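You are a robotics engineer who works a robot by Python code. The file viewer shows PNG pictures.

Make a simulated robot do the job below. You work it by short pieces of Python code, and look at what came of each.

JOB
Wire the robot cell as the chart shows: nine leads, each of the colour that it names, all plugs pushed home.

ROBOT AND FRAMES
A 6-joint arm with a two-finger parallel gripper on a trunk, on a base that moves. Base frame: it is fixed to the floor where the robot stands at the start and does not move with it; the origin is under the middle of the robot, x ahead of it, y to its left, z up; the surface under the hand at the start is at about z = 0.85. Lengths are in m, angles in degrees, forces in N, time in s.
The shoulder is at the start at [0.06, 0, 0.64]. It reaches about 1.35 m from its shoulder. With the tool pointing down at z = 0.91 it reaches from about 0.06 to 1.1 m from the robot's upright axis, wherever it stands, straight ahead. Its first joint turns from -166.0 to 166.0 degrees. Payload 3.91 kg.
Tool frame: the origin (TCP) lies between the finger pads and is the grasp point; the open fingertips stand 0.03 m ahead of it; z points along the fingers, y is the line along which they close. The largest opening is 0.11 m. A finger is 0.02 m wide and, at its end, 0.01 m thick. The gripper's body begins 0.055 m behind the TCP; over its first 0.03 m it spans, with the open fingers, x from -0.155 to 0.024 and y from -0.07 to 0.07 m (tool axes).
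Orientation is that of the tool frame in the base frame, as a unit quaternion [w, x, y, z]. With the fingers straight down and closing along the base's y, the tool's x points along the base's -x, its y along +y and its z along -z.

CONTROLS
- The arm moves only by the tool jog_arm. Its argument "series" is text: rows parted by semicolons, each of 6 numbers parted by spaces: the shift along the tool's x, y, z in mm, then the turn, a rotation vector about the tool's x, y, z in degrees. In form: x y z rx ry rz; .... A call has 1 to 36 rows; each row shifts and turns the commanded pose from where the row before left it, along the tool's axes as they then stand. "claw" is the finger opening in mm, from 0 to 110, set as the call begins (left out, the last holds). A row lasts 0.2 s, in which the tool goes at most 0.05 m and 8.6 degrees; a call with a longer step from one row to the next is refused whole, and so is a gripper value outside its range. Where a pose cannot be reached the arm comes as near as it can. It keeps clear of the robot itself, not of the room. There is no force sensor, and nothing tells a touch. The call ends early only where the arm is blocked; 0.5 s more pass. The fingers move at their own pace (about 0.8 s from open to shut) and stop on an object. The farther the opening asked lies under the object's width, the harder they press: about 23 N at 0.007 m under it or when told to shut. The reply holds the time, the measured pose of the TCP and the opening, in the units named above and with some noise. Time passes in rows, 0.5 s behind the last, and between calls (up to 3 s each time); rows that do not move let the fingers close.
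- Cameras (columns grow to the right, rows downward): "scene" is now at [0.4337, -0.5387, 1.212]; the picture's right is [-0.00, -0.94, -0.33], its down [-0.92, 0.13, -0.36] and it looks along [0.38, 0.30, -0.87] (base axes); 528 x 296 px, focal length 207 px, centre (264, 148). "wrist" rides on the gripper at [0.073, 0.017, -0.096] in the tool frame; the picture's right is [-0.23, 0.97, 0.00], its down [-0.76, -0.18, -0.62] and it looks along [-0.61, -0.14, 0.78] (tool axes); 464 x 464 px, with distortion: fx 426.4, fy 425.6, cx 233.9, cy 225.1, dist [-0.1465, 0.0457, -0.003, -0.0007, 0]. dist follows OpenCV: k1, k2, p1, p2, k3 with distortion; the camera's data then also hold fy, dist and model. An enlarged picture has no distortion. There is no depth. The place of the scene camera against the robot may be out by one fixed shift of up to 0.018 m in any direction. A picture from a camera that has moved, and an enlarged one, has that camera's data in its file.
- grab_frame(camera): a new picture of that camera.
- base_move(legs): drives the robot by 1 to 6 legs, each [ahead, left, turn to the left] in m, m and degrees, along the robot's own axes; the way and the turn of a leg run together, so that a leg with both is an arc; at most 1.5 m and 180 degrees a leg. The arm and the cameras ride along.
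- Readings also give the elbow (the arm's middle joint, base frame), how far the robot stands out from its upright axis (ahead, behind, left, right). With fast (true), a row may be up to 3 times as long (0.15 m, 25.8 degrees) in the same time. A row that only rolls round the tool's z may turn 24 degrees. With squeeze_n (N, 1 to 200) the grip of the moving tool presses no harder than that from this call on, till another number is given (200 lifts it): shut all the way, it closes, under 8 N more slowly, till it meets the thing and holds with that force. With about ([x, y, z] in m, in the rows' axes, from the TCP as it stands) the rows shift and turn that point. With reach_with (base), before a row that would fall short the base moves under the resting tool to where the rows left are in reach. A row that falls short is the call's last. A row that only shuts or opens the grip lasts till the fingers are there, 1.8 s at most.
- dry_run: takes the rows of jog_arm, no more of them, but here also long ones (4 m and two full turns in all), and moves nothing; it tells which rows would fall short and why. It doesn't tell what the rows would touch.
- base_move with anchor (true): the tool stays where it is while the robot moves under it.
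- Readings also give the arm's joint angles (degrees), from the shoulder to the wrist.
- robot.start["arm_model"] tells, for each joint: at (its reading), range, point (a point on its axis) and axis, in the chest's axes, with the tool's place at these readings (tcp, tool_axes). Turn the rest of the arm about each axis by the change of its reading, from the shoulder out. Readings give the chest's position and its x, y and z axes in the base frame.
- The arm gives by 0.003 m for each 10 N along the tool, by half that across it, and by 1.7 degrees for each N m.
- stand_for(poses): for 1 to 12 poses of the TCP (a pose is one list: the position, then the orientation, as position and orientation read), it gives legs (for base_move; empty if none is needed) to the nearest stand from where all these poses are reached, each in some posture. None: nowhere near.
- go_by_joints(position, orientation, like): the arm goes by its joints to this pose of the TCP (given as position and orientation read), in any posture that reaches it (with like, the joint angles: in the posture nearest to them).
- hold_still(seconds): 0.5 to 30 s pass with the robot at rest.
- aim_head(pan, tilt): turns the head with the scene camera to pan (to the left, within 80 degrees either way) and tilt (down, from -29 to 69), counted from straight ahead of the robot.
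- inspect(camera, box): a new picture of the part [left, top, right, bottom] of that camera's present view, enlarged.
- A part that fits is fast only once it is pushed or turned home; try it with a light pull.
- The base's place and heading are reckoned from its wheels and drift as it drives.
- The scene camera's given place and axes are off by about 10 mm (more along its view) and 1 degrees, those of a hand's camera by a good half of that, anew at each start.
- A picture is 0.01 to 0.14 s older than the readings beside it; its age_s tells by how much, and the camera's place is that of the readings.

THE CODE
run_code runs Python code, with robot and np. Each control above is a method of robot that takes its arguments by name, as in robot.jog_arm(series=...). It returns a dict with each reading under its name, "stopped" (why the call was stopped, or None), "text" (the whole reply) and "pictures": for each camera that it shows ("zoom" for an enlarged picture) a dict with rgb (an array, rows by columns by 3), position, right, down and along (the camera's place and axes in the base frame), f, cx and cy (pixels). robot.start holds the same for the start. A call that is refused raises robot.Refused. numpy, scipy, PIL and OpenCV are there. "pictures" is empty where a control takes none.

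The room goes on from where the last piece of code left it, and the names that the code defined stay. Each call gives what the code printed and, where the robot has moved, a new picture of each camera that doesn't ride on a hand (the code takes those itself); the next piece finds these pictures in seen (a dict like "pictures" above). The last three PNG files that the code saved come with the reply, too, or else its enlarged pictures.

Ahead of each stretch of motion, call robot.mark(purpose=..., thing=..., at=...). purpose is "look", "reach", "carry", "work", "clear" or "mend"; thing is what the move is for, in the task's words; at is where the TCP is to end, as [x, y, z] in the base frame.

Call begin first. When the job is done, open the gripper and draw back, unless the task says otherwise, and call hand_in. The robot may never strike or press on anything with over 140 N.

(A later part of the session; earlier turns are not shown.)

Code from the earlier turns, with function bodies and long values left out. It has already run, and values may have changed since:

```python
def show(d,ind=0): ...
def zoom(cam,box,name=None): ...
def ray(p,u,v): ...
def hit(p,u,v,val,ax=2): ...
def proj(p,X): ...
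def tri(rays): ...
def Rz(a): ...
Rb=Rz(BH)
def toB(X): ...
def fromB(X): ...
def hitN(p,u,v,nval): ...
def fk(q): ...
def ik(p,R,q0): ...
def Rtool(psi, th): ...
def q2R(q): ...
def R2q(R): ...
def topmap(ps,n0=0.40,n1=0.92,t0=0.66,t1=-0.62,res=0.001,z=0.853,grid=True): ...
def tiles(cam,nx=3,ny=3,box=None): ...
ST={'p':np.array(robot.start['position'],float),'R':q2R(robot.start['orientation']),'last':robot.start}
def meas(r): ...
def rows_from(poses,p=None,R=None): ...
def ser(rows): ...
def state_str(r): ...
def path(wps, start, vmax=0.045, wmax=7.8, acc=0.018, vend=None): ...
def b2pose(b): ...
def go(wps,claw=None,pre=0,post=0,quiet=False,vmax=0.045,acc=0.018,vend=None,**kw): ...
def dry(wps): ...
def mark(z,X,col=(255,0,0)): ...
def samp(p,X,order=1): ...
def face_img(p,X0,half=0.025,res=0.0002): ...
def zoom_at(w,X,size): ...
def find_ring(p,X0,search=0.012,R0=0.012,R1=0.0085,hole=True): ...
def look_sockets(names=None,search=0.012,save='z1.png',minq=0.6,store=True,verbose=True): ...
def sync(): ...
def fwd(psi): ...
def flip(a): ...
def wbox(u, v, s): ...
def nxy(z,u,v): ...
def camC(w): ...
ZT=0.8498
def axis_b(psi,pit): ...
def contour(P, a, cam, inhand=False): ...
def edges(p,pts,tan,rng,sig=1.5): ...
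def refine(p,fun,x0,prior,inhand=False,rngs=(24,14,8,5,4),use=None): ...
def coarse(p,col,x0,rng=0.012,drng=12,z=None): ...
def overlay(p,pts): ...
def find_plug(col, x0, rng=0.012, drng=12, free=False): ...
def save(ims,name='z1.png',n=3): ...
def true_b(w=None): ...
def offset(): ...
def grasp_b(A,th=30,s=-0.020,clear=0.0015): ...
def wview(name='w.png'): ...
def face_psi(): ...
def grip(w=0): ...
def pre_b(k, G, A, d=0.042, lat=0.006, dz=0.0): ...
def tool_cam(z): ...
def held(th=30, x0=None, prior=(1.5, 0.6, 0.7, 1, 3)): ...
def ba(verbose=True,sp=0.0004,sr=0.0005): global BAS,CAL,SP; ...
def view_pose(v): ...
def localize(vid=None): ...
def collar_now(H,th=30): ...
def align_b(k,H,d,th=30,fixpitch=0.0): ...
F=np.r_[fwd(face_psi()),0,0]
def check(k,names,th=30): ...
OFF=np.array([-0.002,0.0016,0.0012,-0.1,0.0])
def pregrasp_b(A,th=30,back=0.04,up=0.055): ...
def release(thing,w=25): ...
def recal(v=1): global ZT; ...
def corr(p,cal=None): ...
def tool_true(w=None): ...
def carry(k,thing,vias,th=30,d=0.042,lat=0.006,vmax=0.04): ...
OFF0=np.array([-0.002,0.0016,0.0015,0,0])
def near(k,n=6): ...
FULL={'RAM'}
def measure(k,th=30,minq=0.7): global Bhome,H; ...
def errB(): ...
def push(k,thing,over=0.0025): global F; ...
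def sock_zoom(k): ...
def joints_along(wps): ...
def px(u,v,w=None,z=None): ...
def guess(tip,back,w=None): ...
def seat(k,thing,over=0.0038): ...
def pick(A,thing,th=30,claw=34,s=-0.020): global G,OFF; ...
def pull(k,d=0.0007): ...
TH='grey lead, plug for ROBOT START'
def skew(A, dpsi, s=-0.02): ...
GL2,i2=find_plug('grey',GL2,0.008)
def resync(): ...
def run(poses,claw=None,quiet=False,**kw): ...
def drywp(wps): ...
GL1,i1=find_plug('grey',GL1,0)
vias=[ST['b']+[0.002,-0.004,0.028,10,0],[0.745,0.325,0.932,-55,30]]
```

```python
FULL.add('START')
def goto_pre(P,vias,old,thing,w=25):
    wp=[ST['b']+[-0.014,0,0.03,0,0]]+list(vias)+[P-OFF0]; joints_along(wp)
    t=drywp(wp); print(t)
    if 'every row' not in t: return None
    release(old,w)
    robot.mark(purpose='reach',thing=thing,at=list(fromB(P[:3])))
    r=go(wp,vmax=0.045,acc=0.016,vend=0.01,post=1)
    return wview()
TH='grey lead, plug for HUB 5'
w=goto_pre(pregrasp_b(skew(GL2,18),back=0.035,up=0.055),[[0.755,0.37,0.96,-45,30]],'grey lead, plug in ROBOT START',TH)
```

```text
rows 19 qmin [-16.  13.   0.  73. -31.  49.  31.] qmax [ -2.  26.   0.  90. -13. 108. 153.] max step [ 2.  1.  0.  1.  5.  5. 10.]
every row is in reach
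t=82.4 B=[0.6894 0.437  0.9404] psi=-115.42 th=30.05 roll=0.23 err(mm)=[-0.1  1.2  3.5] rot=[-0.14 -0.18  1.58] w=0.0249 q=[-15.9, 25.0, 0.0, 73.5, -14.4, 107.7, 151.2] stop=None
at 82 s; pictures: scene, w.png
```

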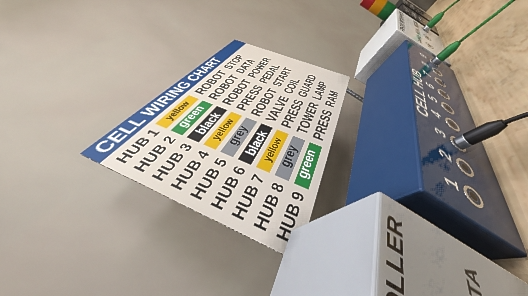

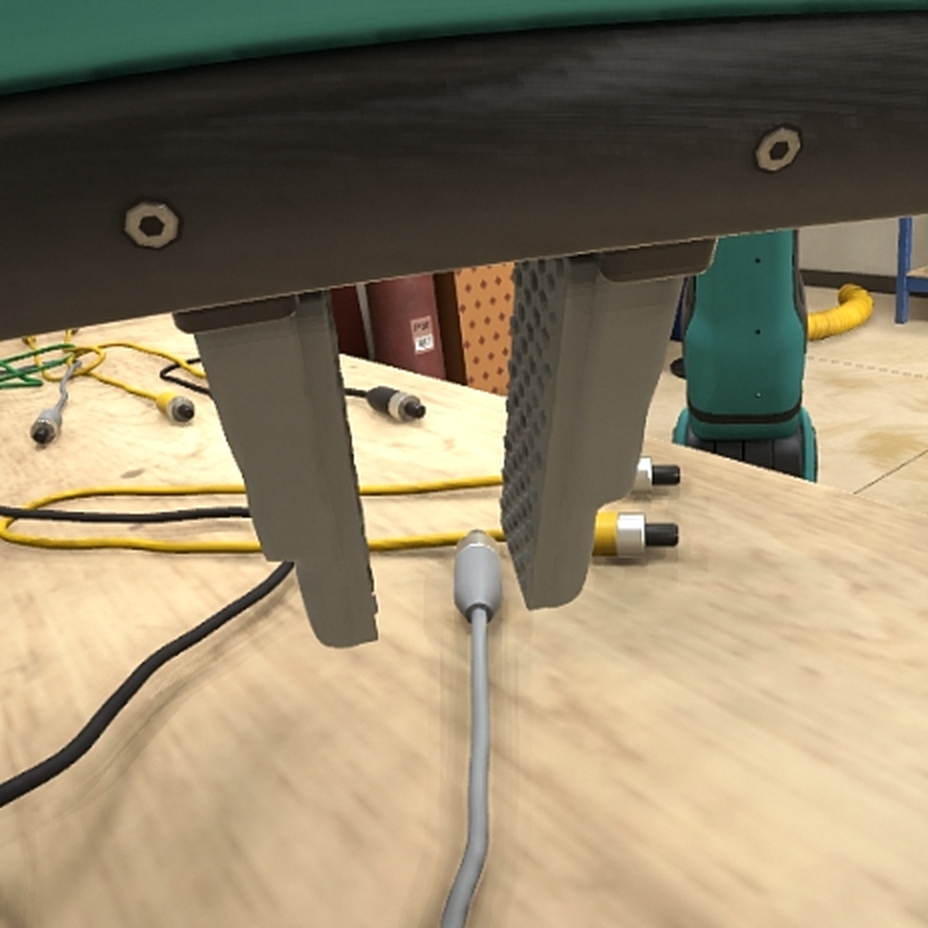

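```python
print(ST['last']['text'])
GL2=guess((477,531),(480,612)); GL2,i1=find_plug('grey',GL2,0.008); save([i1,flip(zoom('wrist',wbox(480,570,110))['rgb'])])
print('yellow cable',px(440,543,z=ZT+0.002),px(510,540,z=ZT+0.002))
for d in (15,12,9,5,0):
    G=grasp_b(skew(GL2,d)); print(d,drywp([G+np.r_[-0.006*fwd(G[3])+[0,0,0.018],0,0],G])[:120])
```

```text
time: 82.4
position: [0.8002, 0.1609, 0.9404]
orientation: [0.098, 0.897, 0.358, -0.24]
grip_width: 0.0249
joint angles: [-15.9, 25.0, 0.0, 73.5, -14.4, 107.7, 151.2]
elbow: [0.3418, 0.0786, 1.1579]
joints allow a turn about the tool's z of: [0.0, -300.0]
robot x, y, heading: [0.0026, -0.0, -0.1]
stands out: [0.934, 0.305, 0.305, 0.305]
chest position: [0.0632, 0.0003, 0.6399]
chest axes: [[1.0, 0.0, -0.0049], [0.0, 1.0, -0.0011], [0.0049, 0.0011, 1.0]]
head pan, tilt: [80.0, -10.0]
guess [0.6095 0.3274] -126.3 len 0.0554
grey collar [ 609.6   327.37 -126.84    0.      0.  ] coarse 0.93 fit 0.8 {0: 0.9, 1: 0.5, 2: 0.0, 3: 1.0, 4: 0.6, 5: 1.2, 6: 1.4}
yellow cable [0.6084 0.3026 0.8529] [0.5903 0.3202 0.8529]
15 every row is in reach
12 every row is in reach
9 every row is in reach
5 every row is in reach
0 would fall short: row 1, 2 (row 1: the arm would meet the robot's body; short by 0.004 m and 0.0 degrees; another postur
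at 82 s; pictures: scene, z1.png
```

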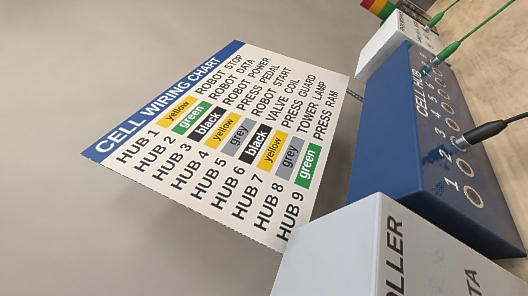

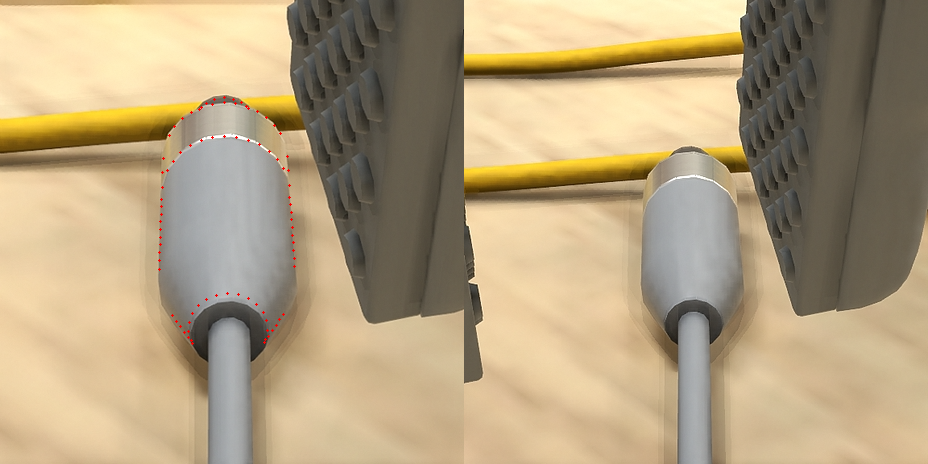

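```python
def pick(A,thing,th=30,claw=34,s=-0.020,off=None):
    global G,OFF
    OFF=offset()+[0,0,0.0004,0,0] if off is None else np.array(off); G=grasp_b(A,th,s); G[3]=ST['b'][3]+(G[3]-ST['b'][3]+180)%360-180
    robot.mark(purpose='reach',thing=thing,at=list(fromB(G[:3])))
    mid=G+np.r_[-0.006*fwd(G[3])+[0,0,0.018],0,0]
    r=go([mid-OFF,G-OFF],claw=claw,vmax=0.03,acc=0.012,vend=0.005,quiet=True)
    e=true_b()-G; print('off',OFF,'true-goal',np.round(e*[1e3,1e3,1e3,1,1],2),r['stopped'])
    return e
e=pick(skew(GL2,7),TH,claw=32,s=-0.0215,off=[-0.002,0.0012,0.0026,0,0])
assert np.abs(e[:3]).max()<0.003
r=grip(0)
vias=[ST['b']+[0.006,-0.004,0.028,10,0],[0.68,0.22,0.94,-60,30],[0.765,0.07,0.938,-12,30]]
print(drywp(vias))
r=carry('H5',TH,vias)
measure('H5')
```

```text
off [-0.002   0.0012  0.0026  0.      0.    ] true-goal [ 2.87 -3.38  1.3   1.76  0.32] None
Traceback (most recent call last):
  File "code49", line 11, in <module>
    assert np.abs(e[:3]).max()<0.003
           ^^^^^^^^^^^^^^^^^^^^^^^^^
AssertionError
at 85 s; pictures: scene
```

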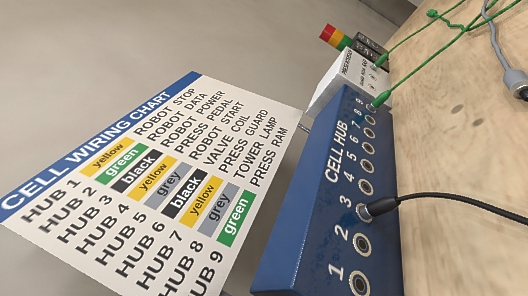

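```python
print(state_str(ST['last']))
w=wview()
x,i1=find_plug('grey',GL2,0); save([i1])
```

```text
t=84.7 B=[0.6302 0.3505 0.885 ] psi=-118.09 th=30.26 roll=0.22 err(mm)=[ 1.1 -1.4  4.2] rot=[-0.34 -0.07  1.74] w=0.0317 q=[-13.1, 16.5, 0.0, 92.0, -14.0, 98.3, 153.5] stop=None
grey collar [ 612.03  327.77 -126.44   -0.      0.  ] coarse 1.0 fit 0.87 {0: 0.6, 1: 0.0, 2: 0.7, 3: 0.5, 4: 0.5, 5: 0.4, 6: 2.5}
at 85 s; pictures: w.png, z1.png
```

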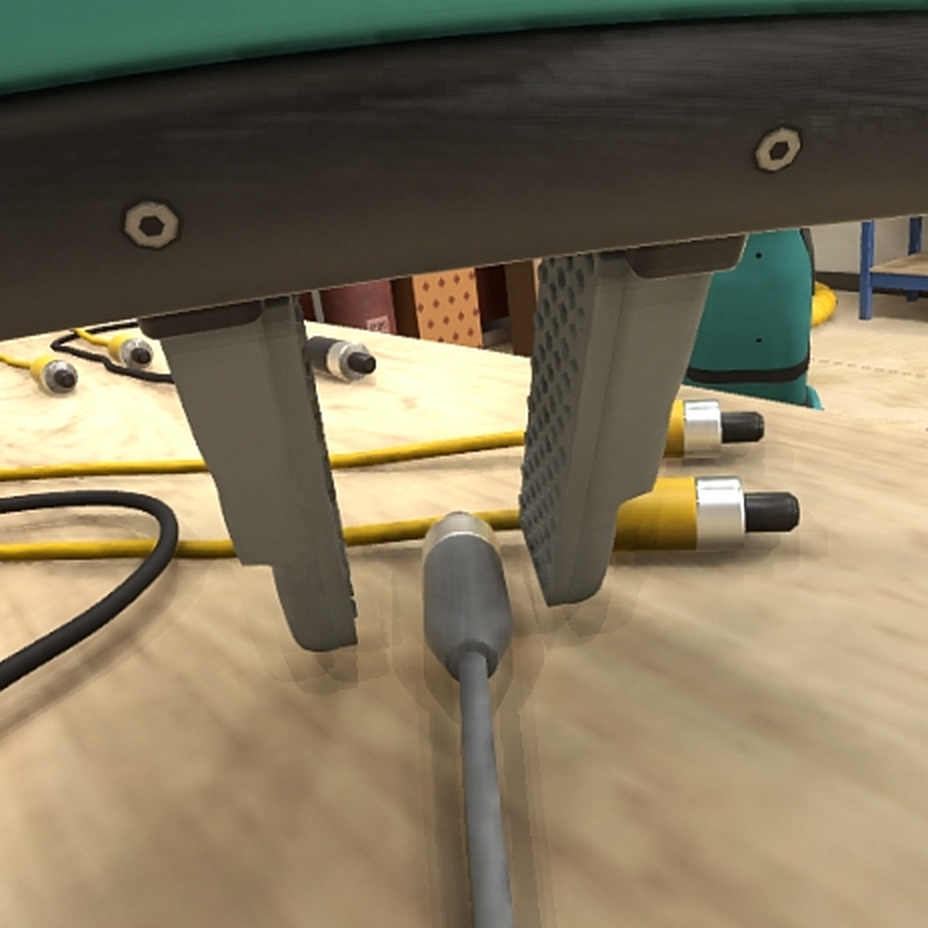

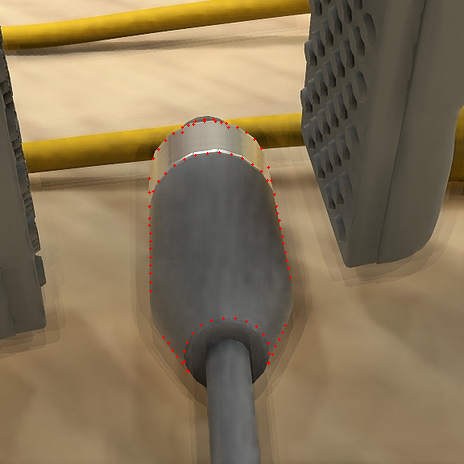

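```python
resync()
r=go([ST['b']+[0,0,-0.0012,0,0]],claw=0,post=1)
vias=[ST['b']+[0.006,-0.004,0.028,10,0],[0.68,0.22,0.94,-60,30],[0.765,0.07,0.938,-12,30]]
print(drywp(vias))
assert 0.0125<r['grip_width']<0.0148
r=carry('H5',TH,vias)
measure('H5')
```

```text
resync [   0.632     0.3481    0.8832 -118.0753   30.3238]
t=85.1 B=[0.6302 0.3505 0.8848] psi=-118.07 th=30.23 roll=-0.27 err(mm)=[-1.8  2.4  2.8] rot=[0.21 0.19 0.  ] w=0.0136 q=[-13.0, 16.6, 0.0, 91.9, -13.6, 98.4, 153.2] stop=None
every row is in reach
t=90.1 B=[0.8027 0.0315 0.9234] psi=-0.67 th=29.72 roll=0.14 err(mm)=[-0.9  3.1 -0. ] rot=[ 0.15  0.28 -0.32] w=0.0136 q=[20.2, 5.7, 0.0, 102.0, -0.8, 42.4, 2.0] stop=None
H5 [0.35 0.56] 10.41 7.7 0.81 dep 0.204
H4 [0.27 0.46] 10.36 7.69 0.61 dep 0.199
H6 [ 3.65 -5.77] 13.14 8.05 0.15 dep 0.208
H7 [0.34 0.57] 10.43 7.72 1.01 dep 0.213
H8 [0.35 0.58] 10.43 7.7 1.01 dep 0.218
held [ 31.36  -0.19 -27.47   0.06   1.24] 0.97 {0: 0.7, 3: 0.5, 4: 0.2, 5: 0.4, 6: 0.0}
localize 3 shift [ 0.16 -0.39 -0.63] res 0.9
collar-socket mm [-39.63   5.65  -6.17] yaw -0.21 pitch -0.29
at 90 s; pictures: scene, z2.png, z1.png
```

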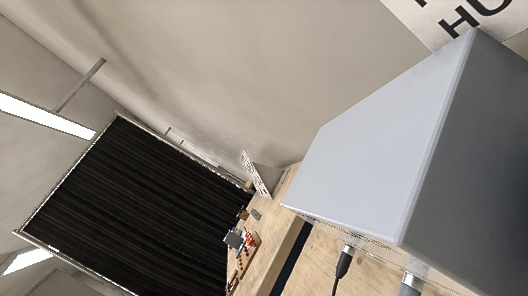

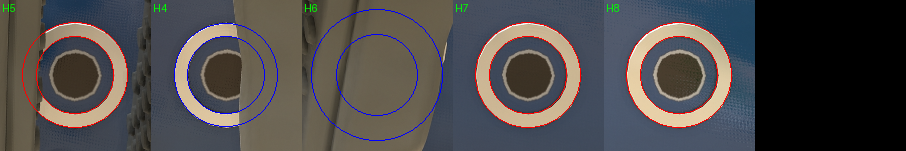

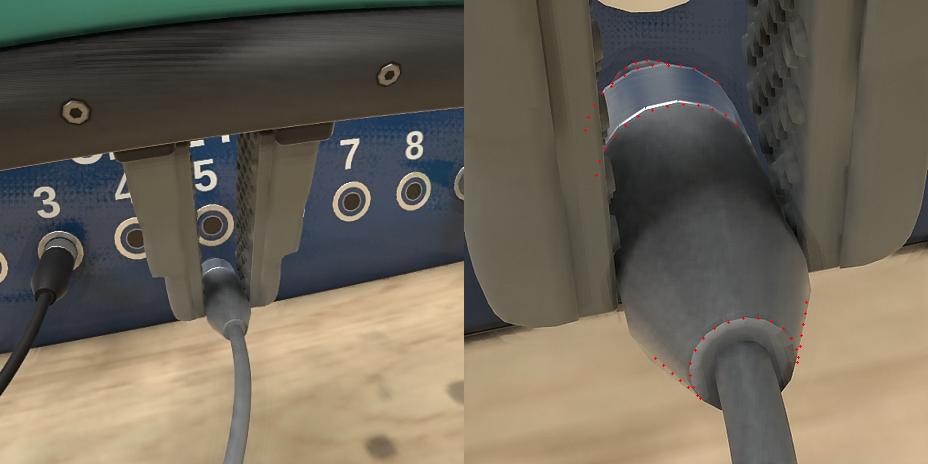

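```python
seat('H5',TH,over=0.0042)
```

```text
t=92.4 B=[0.8418 0.0237 0.9285] psi=-0.22 th=29.16 roll=0.40 err(mm)=[-5.6  1.4 -1.5] rot=[ 0.4   0.84 -0.07] w=0.0136 q=[20.9, 9.6, 0.0, 96.4, 0.3, 44.6, 0.4] stop=None
give mm [-4.7 -1.8 -1.5]
t=93.5 B=[0.8425 0.0242 0.9286] psi=-0.24 th=30.11 roll=0.47 err(mm)=[ 1.3  1.9 -1.4] rot=[ 0.47 -0.11 -0.1 ] w=0.0136 q=[20.9, 9.2, 0.0, 97.1, 0.1, 43.3, 0.5] stop=None
pulled 6.3 TCP moved 0.6 err [ 1.3392  1.896  -1.4163]
at 94 s; pictures: scene, z3.png
```

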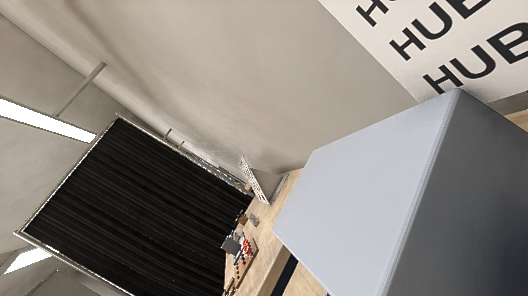

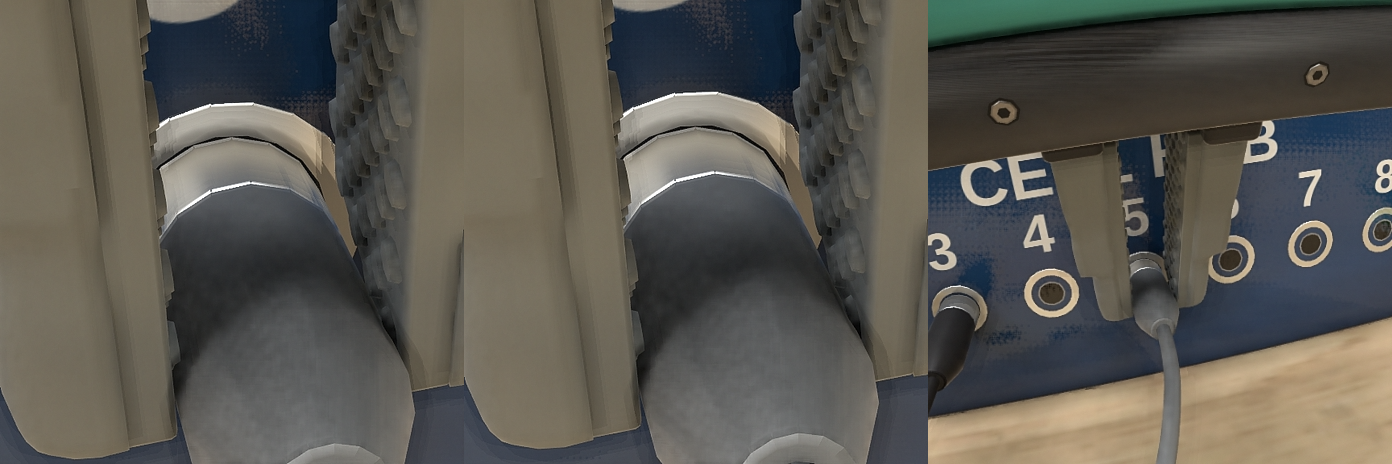

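```python
FULL.add('H5'); OFF0=np.array([-0.001,0.0025,0.0,0,0])
YL1=np.array([0.567,0.360,133.]); YL2=np.array([0.526,0.329,133.])
TH='yellow lead, plug for ROBOT STOP'
w=goto_pre(pregrasp_b(YL2,back=0.04,up=0.055),[[0.72,0.11,0.965,55,30]],'grey lead, plug in HUB 5',TH)
if w is not None:
    YL2,i1=find_plug('yellow',YL2,0.014); YL1,i2=find_plug('yellow',YL1,0.014); save([i1,i2])
```

```text
rows 21 qmin [   4.    1.    0.   96.   -0.   45. -121.] qmax [ 21.   9.   0. 104.  31.  88.   0.] max step [ 2.  2.  0.  2.  5.  3. 10.]
every row is in reach
t=100.4 B=[0.5734 0.279  0.9394] psi=132.65 th=30.10 roll=-0.17 err(mm)=[-1.2  3.5  1. ] rot=[ 0.19 -0.05 -0.35] w=0.0248 q=[3.8, 2.6, 0.0, 103.9, 27.0, 87.5, -120.2] stop=None
yellow collar [537.07 336.74 144.83   0.     0.  ] coarse 0.99 fit 0.86 {0: 0.8, 1: 0.5, 2: 0.5, 3: 0.9, 4: 0.6, 5: 0.6, 6: 1.9}
yellow collar [553.57 348.04 118.98  -0.     0.  ] coarse 0.25 fit 0.98 {0: 0.1, 1: 0.1, 2: 0.1, 3: 0.0, 4: 0.0, 5: 0.2, 6: 0.0}
at 100 s; pictures: scene, w.png, z1.png
```

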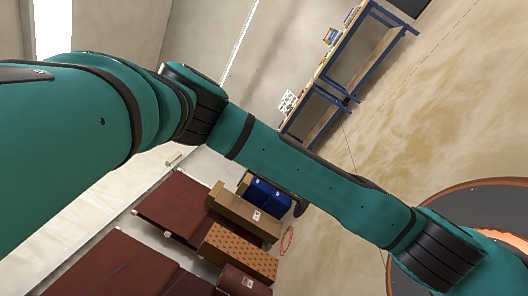

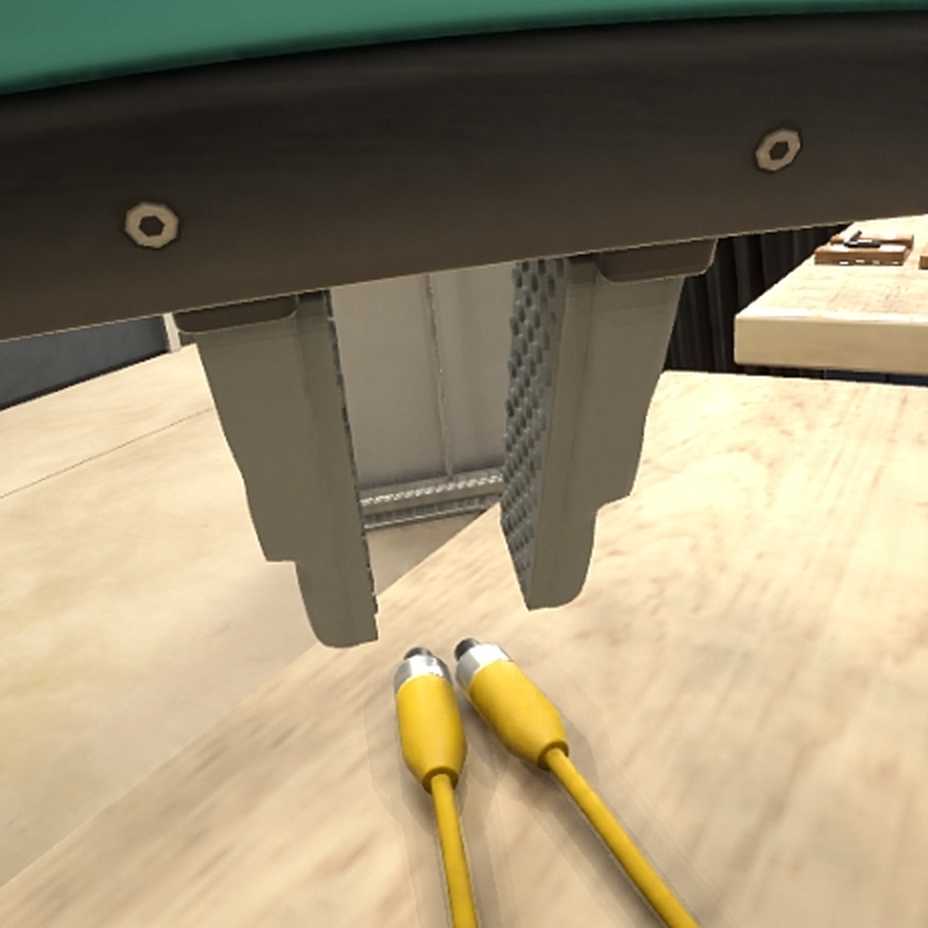

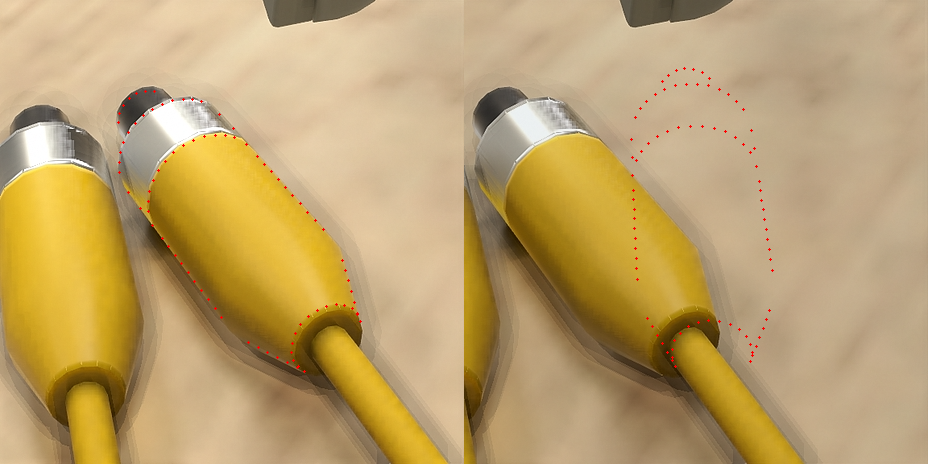

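```python
YL1=YL2.copy()
YL2=guess((418,650),(441,778)); YL2,i1=find_plug('yellow',YL2,0.003,drng=6); YL1,i2=find_plug('yellow',YL1,0); save([i1,i2])
for s_ in (0,-0.012,-0.02,-0.03,-0.039,-0.06):
    X=np.r_[YL1[:2],0]+s_*fwd(YL1[2])-np.r_[YL2[:2],0]; print(s_,np.round(Rz(-YL2[2])@X*1e3,1))
```

```text
guess [0.5252 0.3271] 130.0 len 0.0529
yellow collar [525.21 326.71 129.96   0.     0.  ] coarse 0.99 fit 0.88 {0: 0.1, 1: 0.5, 2: 0.5, 3: 0.5, 4: 0.6, 5: 0.8, 6: 2.4}
yellow collar [537.12 336.74 144.77   0.     0.  ] coarse 1.0 fit 0.9 {0: 0.7, 1: 0.5, 2: 0.3, 3: 0.9, 4: 0.7, 5: 0.5, 6: 1.9}
0 [  0.  -15.6   0. ]
-0.012 [-11.6 -18.6   0. ]
-0.02 [-19.3 -20.7   0. ]
-0.03 [-29.  -23.2   0. ]
-0.039 [-37.7 -25.5   0. ]
-0.06 [-58.  -30.9   0. ]
at 100 s; pictures: z1.png
```

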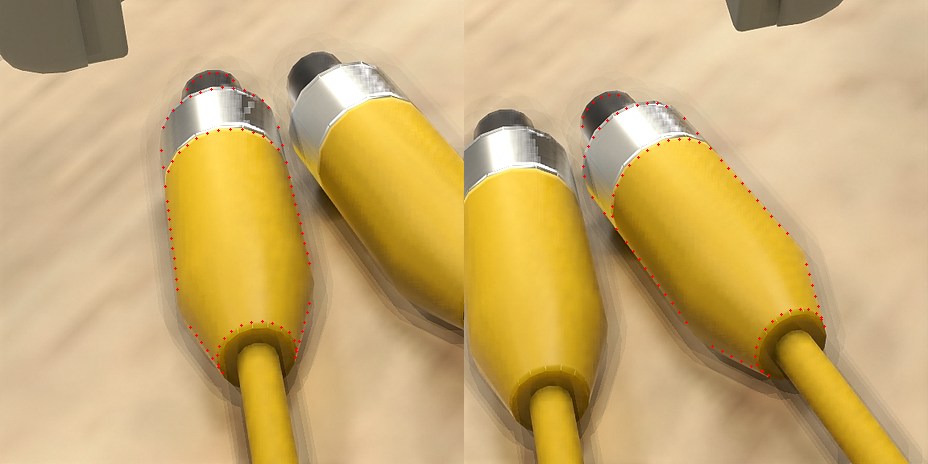

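```python
def left(psi): return fwd(psi+90)
OFF=offset()+[0,0,0.0004,0,0]; print(OFF)
G=grasp_b(YL2,30,s=-0.0225); G[:3]+=0.0015*left(G[3]); f5=np.r_[fwd(G[3]),0,0]; U=np.array([0,0,1,0,0.])
robot.mark(purpose='reach',thing=TH,at=list(fromB(G[:3])))
r=go([G-OFF-0.036*f5+0.016*U,G-OFF-0.027*f5+0.001*U,G-OFF-0.014*f5,G-OFF],claw=21,vmax=0.02,acc=0.01,vend=0.003)
print(np.round((true_b()-G)*[1e3,1e3,1e3,1,1],2))
w=wview()
x,i1=find_plug('yellow',YL2,0); save([i1])
```

```text
[-0.0016  0.0038  0.0018 -0.2945  0.0313]
t=102.5 B=[0.5449 0.2991 0.8822] psi=129.95 th=30.23 roll=-0.06 err(mm)=[-1.5  1.9  0.7] rot=[ 0.24  0.12 -0.31] w=0.0205 q=[1.3, 1.8, 0.0, 111.0, 28.7, 79.8, -118.6] stop=None
[-0.18 -1.48 -1.74 -0.1   0.28]
yellow collar [526.09 325.12 129.82  -0.     0.  ] coarse 1.0 fit 0.85 {0: 1.1, 1: 0.0, 2: 0.1, 3: 0.5, 4: 0.5, 5: 0.0, 6: 0.9}
at 103 s; pictures: scene, w.png, z1.png
```

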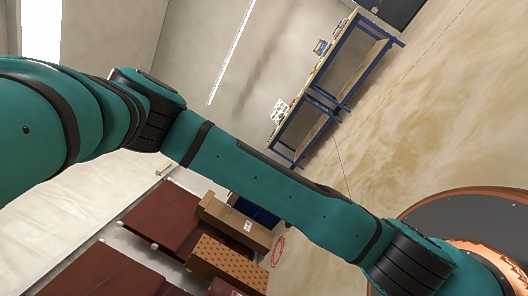

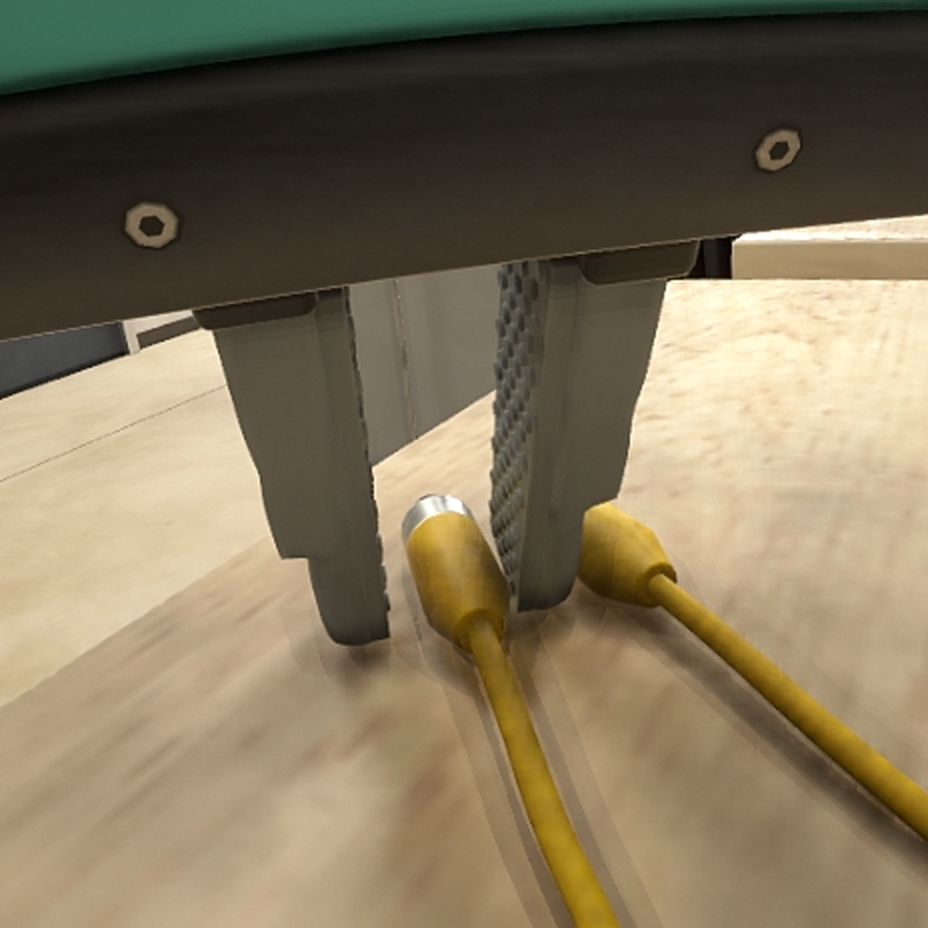

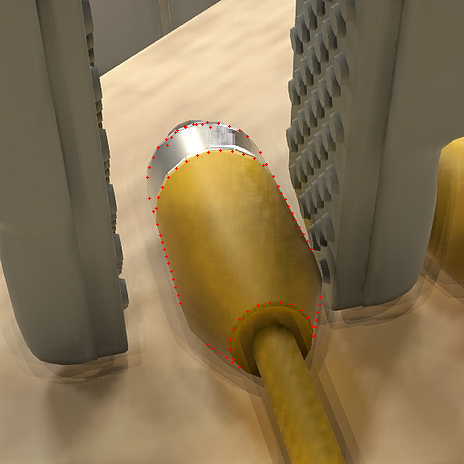

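```python
r=grip(0)
assert 0.0125<r['grip_width']<0.0148
vias=[ST['b']+[0.004,-0.004,0.028,-3,0],[0.61,0.29,0.935,92,30],[0.73,0.33,0.94,30,30]]
print(drywp(vias))
r=carry('STOP',TH,vias)
measure('STOP')
```

```text
t=103.1 B=[0.5454 0.3001 0.8817] psi=130.01 th=30.35 roll=0.16 err(mm)=[-1.   2.9  0.2] rot=[ 0.19  0.36 -0.25] w=0.0137 q=[1.2, 1.7, 0.0, 111.0, 28.7, 79.9, -118.5] stop=None
every row is in reach
t=107.8 B=[0.8041 0.3648 0.9262] psi=-0.52 th=30.03 roll=0.29 err(mm)=[-0.6  2.2  1.2] rot=[ 0.29 -0.03 -0.17] w=0.0137 q=[-7.0, 13.7, 0.0, 91.4, -18.2, 49.0, 37.6] stop=None
STOP [-0.5  0.5] 10.32 7.71 0.76 dep 0.205
DATA [-0.1   0.43] 10.39 7.74 1.01 dep 0.218
held [ 38.73  -1.56 -31.19  -1.64   0.32] 0.97 {0: 0.1, 3: 0.1, 4: 0.5, 5: 0.2, 6: 0.0}
localize 2 shift [-0.75  0.57 -0.19] res 0.9
collar-socket mm [-32.87   4.69  -5.57] yaw -1.16 pitch -0.76
at 108 s; pictures: scene, z2.png, z1.png
```

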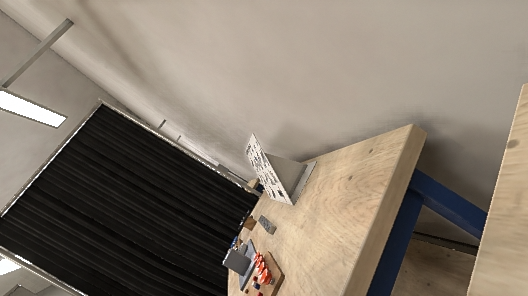

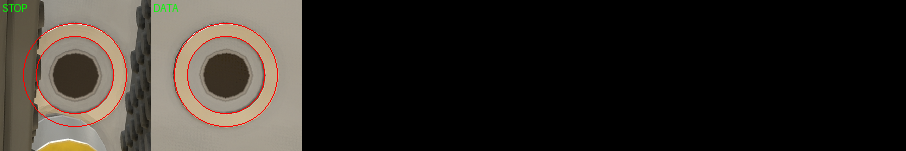

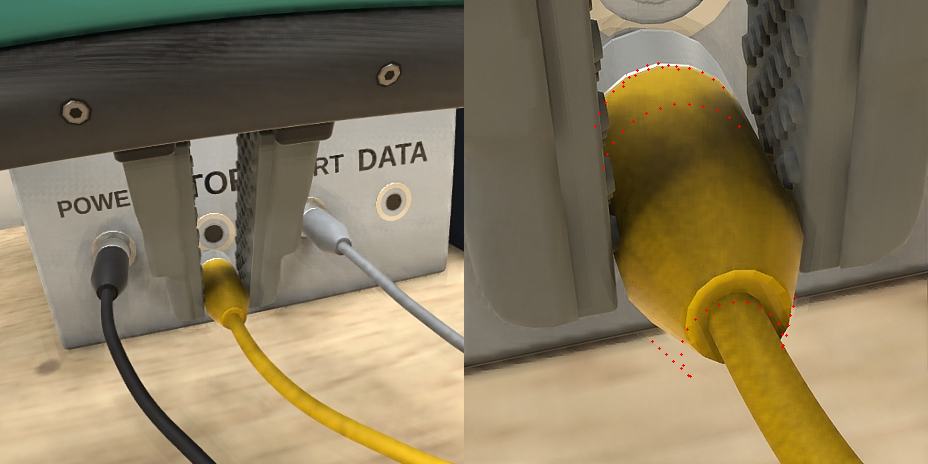

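```python
def held(th=30,x0=None,prior=(1.5,0.6,0.7,1,3)):
    L=Rtool(0,th).T@Rb
    x0=np.array([30,0,-25.4,0,0.] if x0 is None else x0,float)
    fun=lambda y:(L@(y[:3]*1e-3),L@toB(axis_b(y[3],y[4])))
    w=tool_cam(robot.grab_frame(camera='wrist')['pictures']['wrist']); P,a=fun(x0)
    z=tool_cam(zoom_at(w,P-0.02*a,116)); cam=np.array(z['position']); res=[]
    for df,dz in [(0,0),(2.5,1.5),(-2.5,1.5),(2.5,-1.5),(-2.5,-1.5),(0,2.5),(0,-2.5),(4,3),(-5,0),(5,0)]:
        xs=x0+[df,0,dz,0,0]
        x,pts,q,rs=refine(z,fun,xs,prior,inhand=True,rngs=(14,8,4,3),use=[0,3,4,5])
        P,a=fun(x); pts,tan,lab=contour(P,a,cam,True); E,nn,g=edges(z,pts,tan,2)
        sc=sum(np.mean(np.minimum(g[lab==L_],6)) for L_ in (0,3,4,5))-0.05*abs(x[1])-0.05*abs(x[3])
        res.append((sc,x,pts))
    res.sort(key=lambda t:-t[0]); good=[t for t in res if t[0]>res[0][0]*0.95]
    print('held candidates',[(round(t[0],1),np.round(t[1],1).tolist()) for t in res[:4]])
    x=np.median([t[1] for t in good],0); P,a=fun(x); print('held',np.round(x,2))
    return x,overlay(z,contour(P,a,cam,True)[0]),z
H,i1,zh=held(30,x0=[32.3,0,-24,0,1.2]); H[3]*=0.5; H[4]-=1.2
Bhome=align_b('STOP',H,0.0); save([i1])
```

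```text
held candidates [(np.float64(18.6), [31.8, 0.5, -24.0, 1.2, 0.7]), (np.float64(18.6), [32.1, 0.5, -24.1, 1.2, 0.8]), (np.float64(18.6), [32.4, 0.4, -24.3, 1.2, 0.9]), (np.float64(12.7), [32.4, -0.5, -20.9, 0.0, 5.7])]
held [ 32.09   0.46 -24.15   1.21   0.85]
localize 2 shift [-0.75  0.57 -0.19] res 0.9
collar-socket mm [-39.5    6.71   1.47] yaw 0.26 pitch -0.22
at 108 s; pictures: z1.png
```

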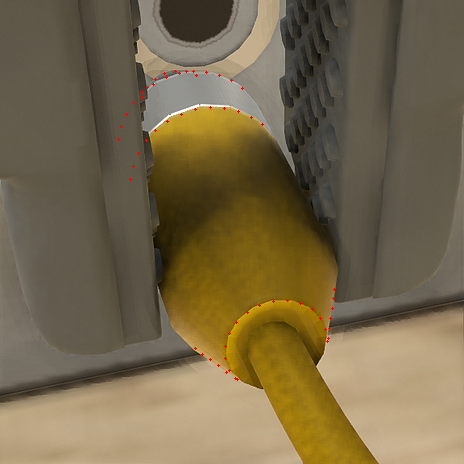

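```python
seat('STOP',TH,over=0.0040)
```

```text
t=110.0 B=[0.8431 0.3579 0.925 ] psi=-0.83 th=29.42 roll=0.37 err(mm)=[-5.   2.2  1. ] rot=[ 0.38  0.58 -0.21] w=0.0137 q=[-5.0, 17.1, 0.0, 86.7, -16.3, 50.3, 34.6] stop=None
give mm [-4.4 -0.  -0.1]
t=110.9 B=[0.8429 0.3578 0.9245] psi=-0.76 th=30.05 roll=0.35 err(mm)=[0.4 2.1 0.5] rot=[ 0.35 -0.05 -0.14] w=0.0137 q=[-5.2, 16.8, 0.0, 87.3, -16.9, 49.4, 35.1] stop=None
pulled 5.7 TCP moved -0.3 err [0.4198 2.0536 0.5188]
at 111 s; pictures: scene, z3.png
```

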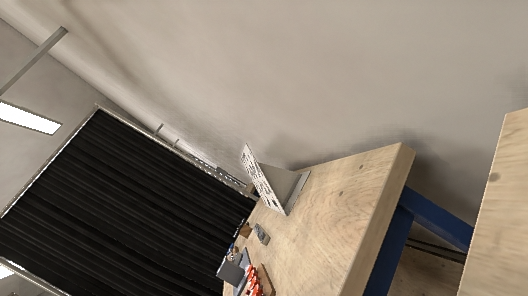

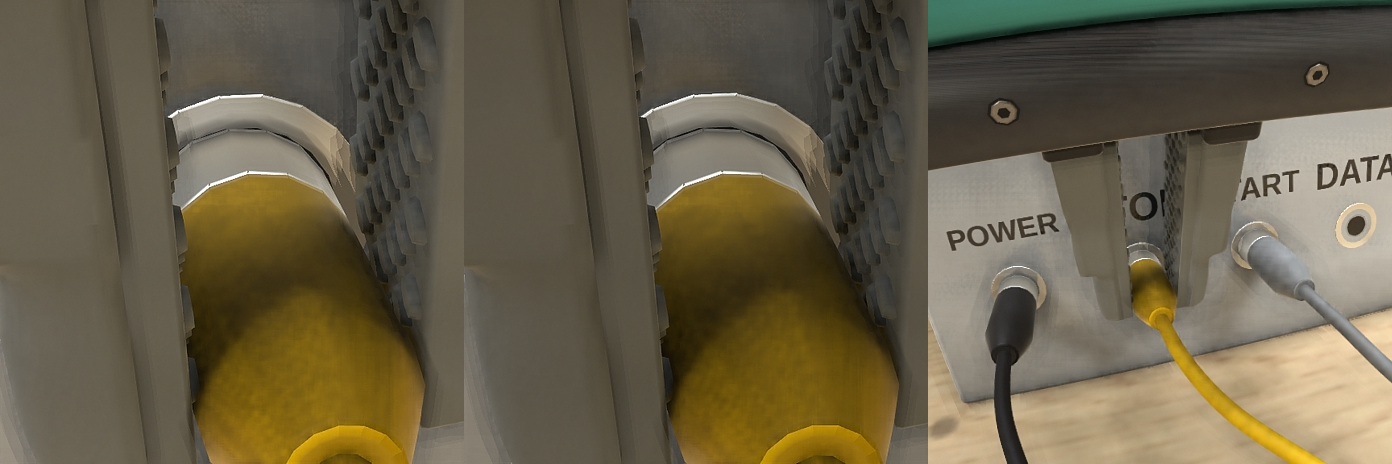

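```python
n0=errB()[0]; z0=sock_zoom('STOP')
r=go([ST['b']-0.0015*F],vmax=0.003,acc=0.004); save([z0,sock_zoom('STOP')],'z3.png')
assert errB()[0]-n0>0.8
FULL.add('STOP')
def seat(k,thing,over=0.004):
    e0=errB()[0]; g=push(k,thing,over)
    if -7.5<g<-2.4:
        z0=sock_zoom(k); n0=toB(meas(ST['last'])[0])[0]; back=(-g+max(2.8,0.7-e0))*1e-3 if e0<-2 else (-g+2.6)*1e-3
        r=go([ST['b']-back*F],vmax=0.003,acc=0.004,post=0)
        dn=(toB(meas(ST['last'])[0])[0]-n0)*1e3; print('pulled',round(back*1e3,1),'TCP moved',round(dn,1),'err',errB(),'free',round(e0,1))
        save([z0,sock_zoom(k),flip(robot.grab_frame(camera='wrist')['pictures']['wrist']['rgb'])],'z3.png'); return dn
    save([sock_zoom(k),flip(robot.grab_frame(camera='wrist')['pictures']['wrist']['rgb'])],'z3.png'); print('no pull yet')
TH='yellow lead, plug for HUB 1'
w=goto_pre(pregrasp_b([0.535,0.345,140],back=0.05,up=0.06),[[0.73,0.33,0.965,55,30]],'yellow lead, plug in ROBOT STOP',TH)
```

```text
t=111.4 B=[0.8429 0.3568 0.9242] psi=-0.57 th=30.45 roll=0.62 err(mm)=[2.  1.  0.2] rot=[ 0.62 -0.45  0.05] w=0.0137 q=[-5.2, 16.6, 0.0, 87.5, -17.2, 49.0, 35.3] stop=None
rows 22 qmin [  -6.    6.    0.   87.  -17.   47. -125.] qmax [ 4. 17.  0. 99. 31. 91. 35.] max step [ 1.  3.  0.  3.  6.  4. 11.]
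every row is in reach
t=117.5 B=[0.5939 0.2937 0.9442] psi=139.90 th=30.03 roll=-0.04 err(mm)=[-3.2  2.5  0.8] rot=[ 0.05 -0.   -0.1 ] w=0.0249 q=[2.6, 5.8, 0.0, 99.6, 25.4, 91.0, -124.7] stop=None
at 118 s; pictures: scene, z3.png, w.png
```

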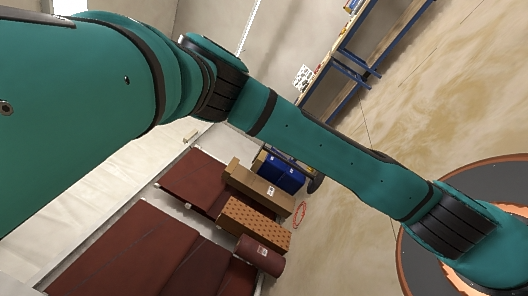

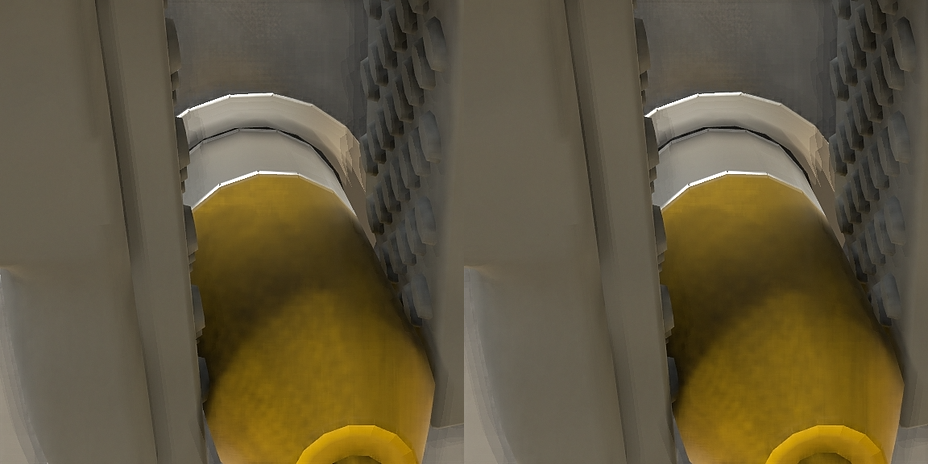

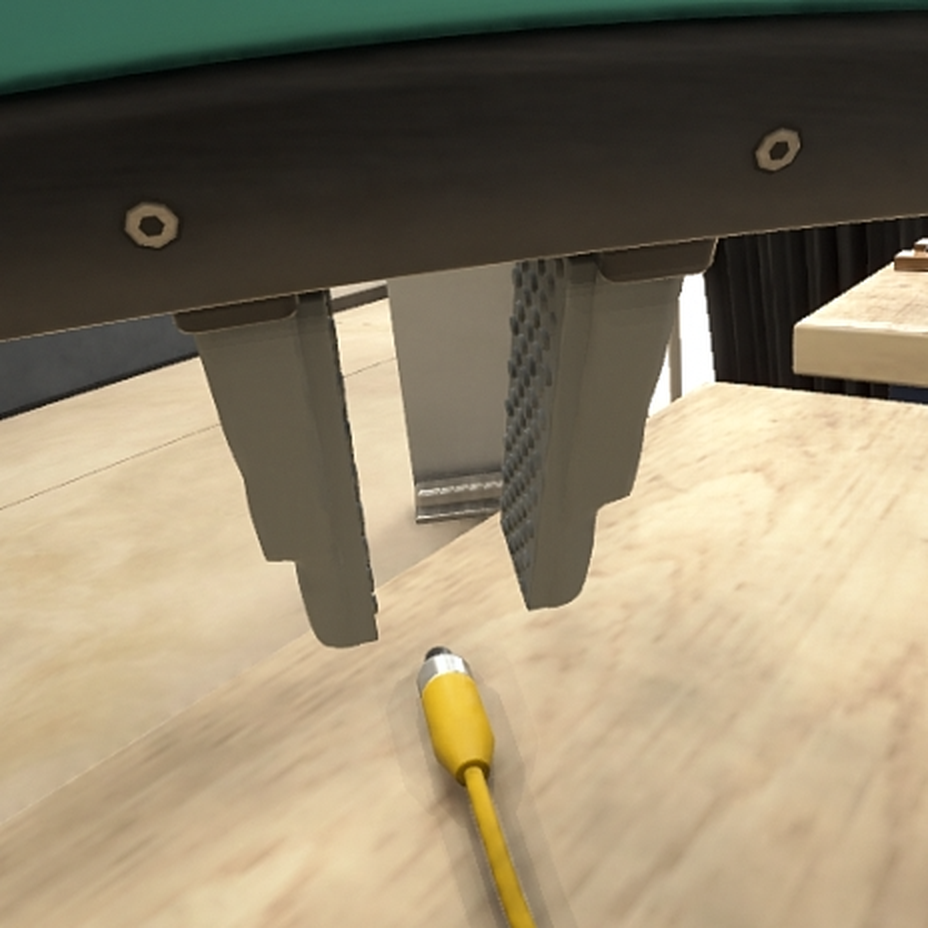

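```python
YL1=guess((436,650),(474,772)); YL1,i1=find_plug('yellow',YL1,0.004,drng=6); save([i1],'z3.png')
e=pick(YL1,TH,s=-0.021)
assert np.abs(e[:3]).max()<0.003
r=grip(0)
assert 0.0125<r['grip_width']<0.0148
vias=[ST['b']+[0.005,-0.004,0.028,-3,0],[0.63,0.26,0.942,92,30],[0.75,0.185,0.945,20,30]]
print(drywp(vias))
r=carry('H1',TH,vias)
measure('H1')
```

```text
guess [0.5406 0.343 ] 139.9 len 0.0532
yellow collar [540.5  343.   139.65   0.     0.  ] coarse 1.0 fit 0.85 {0: 0.8, 1: 0.1, 2: 0.3, 3: 0.5, 4: 0.9, 5: 1.1, 6: 2.4}
off [-0.0033  0.0026  0.0014 -0.1596 -0.0277] true-goal [ 0.98 -0.2  -0.36  0.29  0.15] None
t=119.9 B=[0.5658 0.3226 0.8821] psi=139.87 th=30.25 roll=0.09 err(mm)=[-1.4  2.1  0.1] rot=[0.07 0.23 0.06] w=0.0135 q=[-0.8, 5.7, 0.0, 106.4, 26.5, 83.7, -124.8] stop=None
every row is in reach
t=125.0 B=[0.8005 0.1723 0.9251] psi=-0.52 th=30.03 roll=0.29 err(mm)=[-3.   1.   0.1] rot=[ 0.29 -0.03 -0.17] w=0.0134 q=[7.8, 7.1, 0.0, 100.1, -9.4, 43.5, 18.9] stop=None
H1 [-0.71  0.49] 10.35 7.67 0.72 dep 0.206
H2 [ 1.2  -7.46] 11.91 8.91 0.17 dep 0.211
H4 [-0.86  0.55] 10.43 7.72 1.01 dep 0.22
held candidates [(np.float64(19.7), [31.2, 0.1, -24.1, 0.5, 1.9]), (np.float64(19.7), [31.3, 0.0, -24.1, 0.4, 1.9]), (np.float64(18.7), [30.0, 0.6, -23.2, 1.1, 2.1]), (np.float64(17.4), [33.3, -0.2, -24.7, 0.3, 3.8])]
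held [ 31.17   0.07 -24.07   0.46   1.89]
localize 2 shift [ 0.25  0.69 -0.61] res 0.9
collar-socket mm [-41.18   4.94   0.47] yaw 0.08 pitch 0.9
at 125 s; pictures: scene, z3.png, z2.png, z1.png
```

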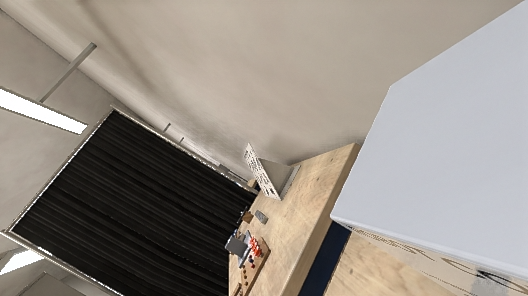

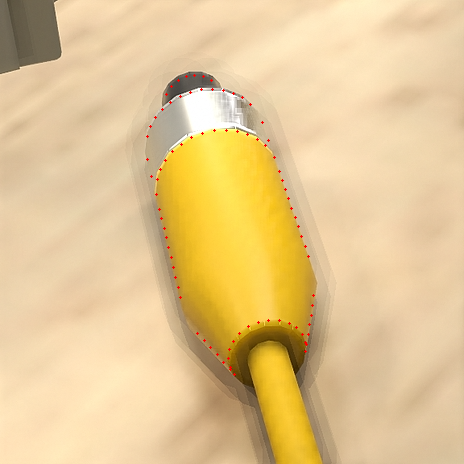

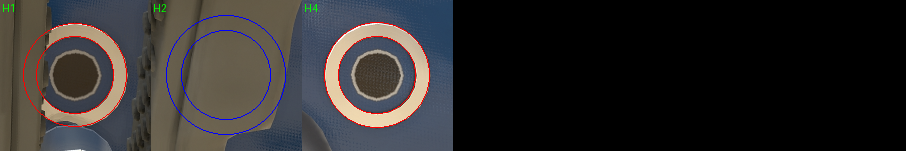

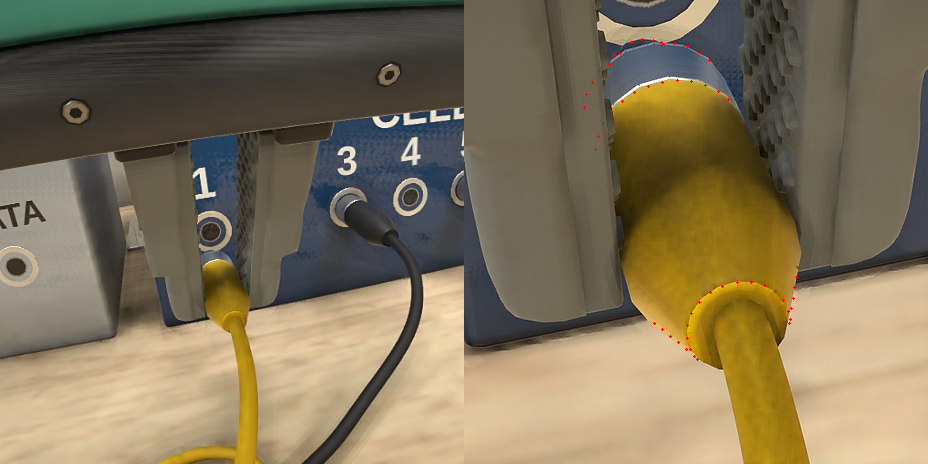

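```python
seat('H1',TH,over=0.0038)
```

```text
t=127.1 B=[0.8446 0.168  0.9252] psi=-0.47 th=29.41 roll=0.40 err(mm)=[-3.9  1.9  0.3] rot=[ 0.4   0.58 -0.03] w=0.0134 q=[9.0, 11.2, 0.0, 94.8, -8.1, 45.4, 16.7] stop=None
give mm [-0.9  0.9  0.2]
no pull yet
at 127 s; pictures: scene, z3.png
```

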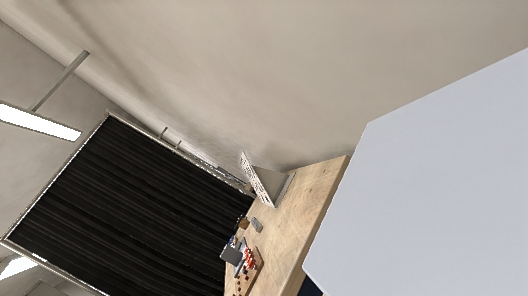

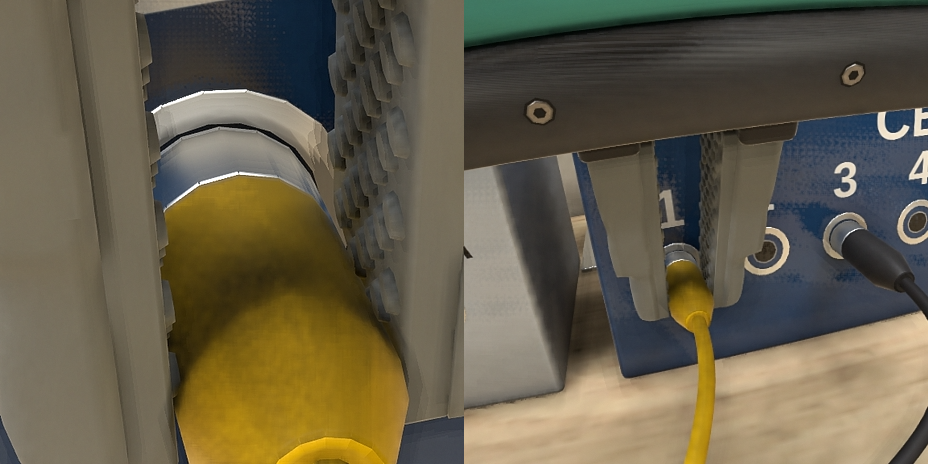

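```python
def pull_to(k,etarget):
    z0=sock_zoom(k); n0=toB(meas(ST['last'])[0])[0]; back=(etarget-errB()[0])*1e-3
    r=go([ST['b']-back*F],vmax=0.003,acc=0.004,post=0)
    dn=(toB(meas(ST['last'])[0])[0]-n0)*1e3; print('pulled',round(back*1e3,1),'TCP moved',round(dn,1),'err',errB())
    save([z0,sock_zoom(k),flip(robot.grab_frame(camera='wrist')['pictures']['wrist']['rgb'])],'z3.png'); return dn
r=go([ST['b']+0.0022*F],vmax=0.003,acc=0.004,post=1)
if errB()[0]<-5.0: pull_to('H1',1.7)
```

```text
t=127.8 B=[0.8447 0.1681 0.9254] psi=-0.47 th=28.95 roll=0.31 err(mm)=[-6.   2.   0.5] rot=[ 0.32  1.05 -0.03] w=0.0134 q=[9.1, 11.3, 0.0, 94.6, -8.0, 45.7, 16.6] stop=None
t=129.0 B=[0.8436 0.1681 0.925 ] psi=-0.38 th=30.12 roll=0.39 err(mm)=[0.6 1.9 0.1] rot=[ 0.39 -0.12  0.06] w=0.0134 q=[9.0, 10.8, 0.0, 95.5, -8.3, 44.2, 16.9] stop=None
pulled 7.7 TCP moved -1.1 err [0.6229 1.9341 0.0754]
at 129 s; pictures: scene, z3.png
```

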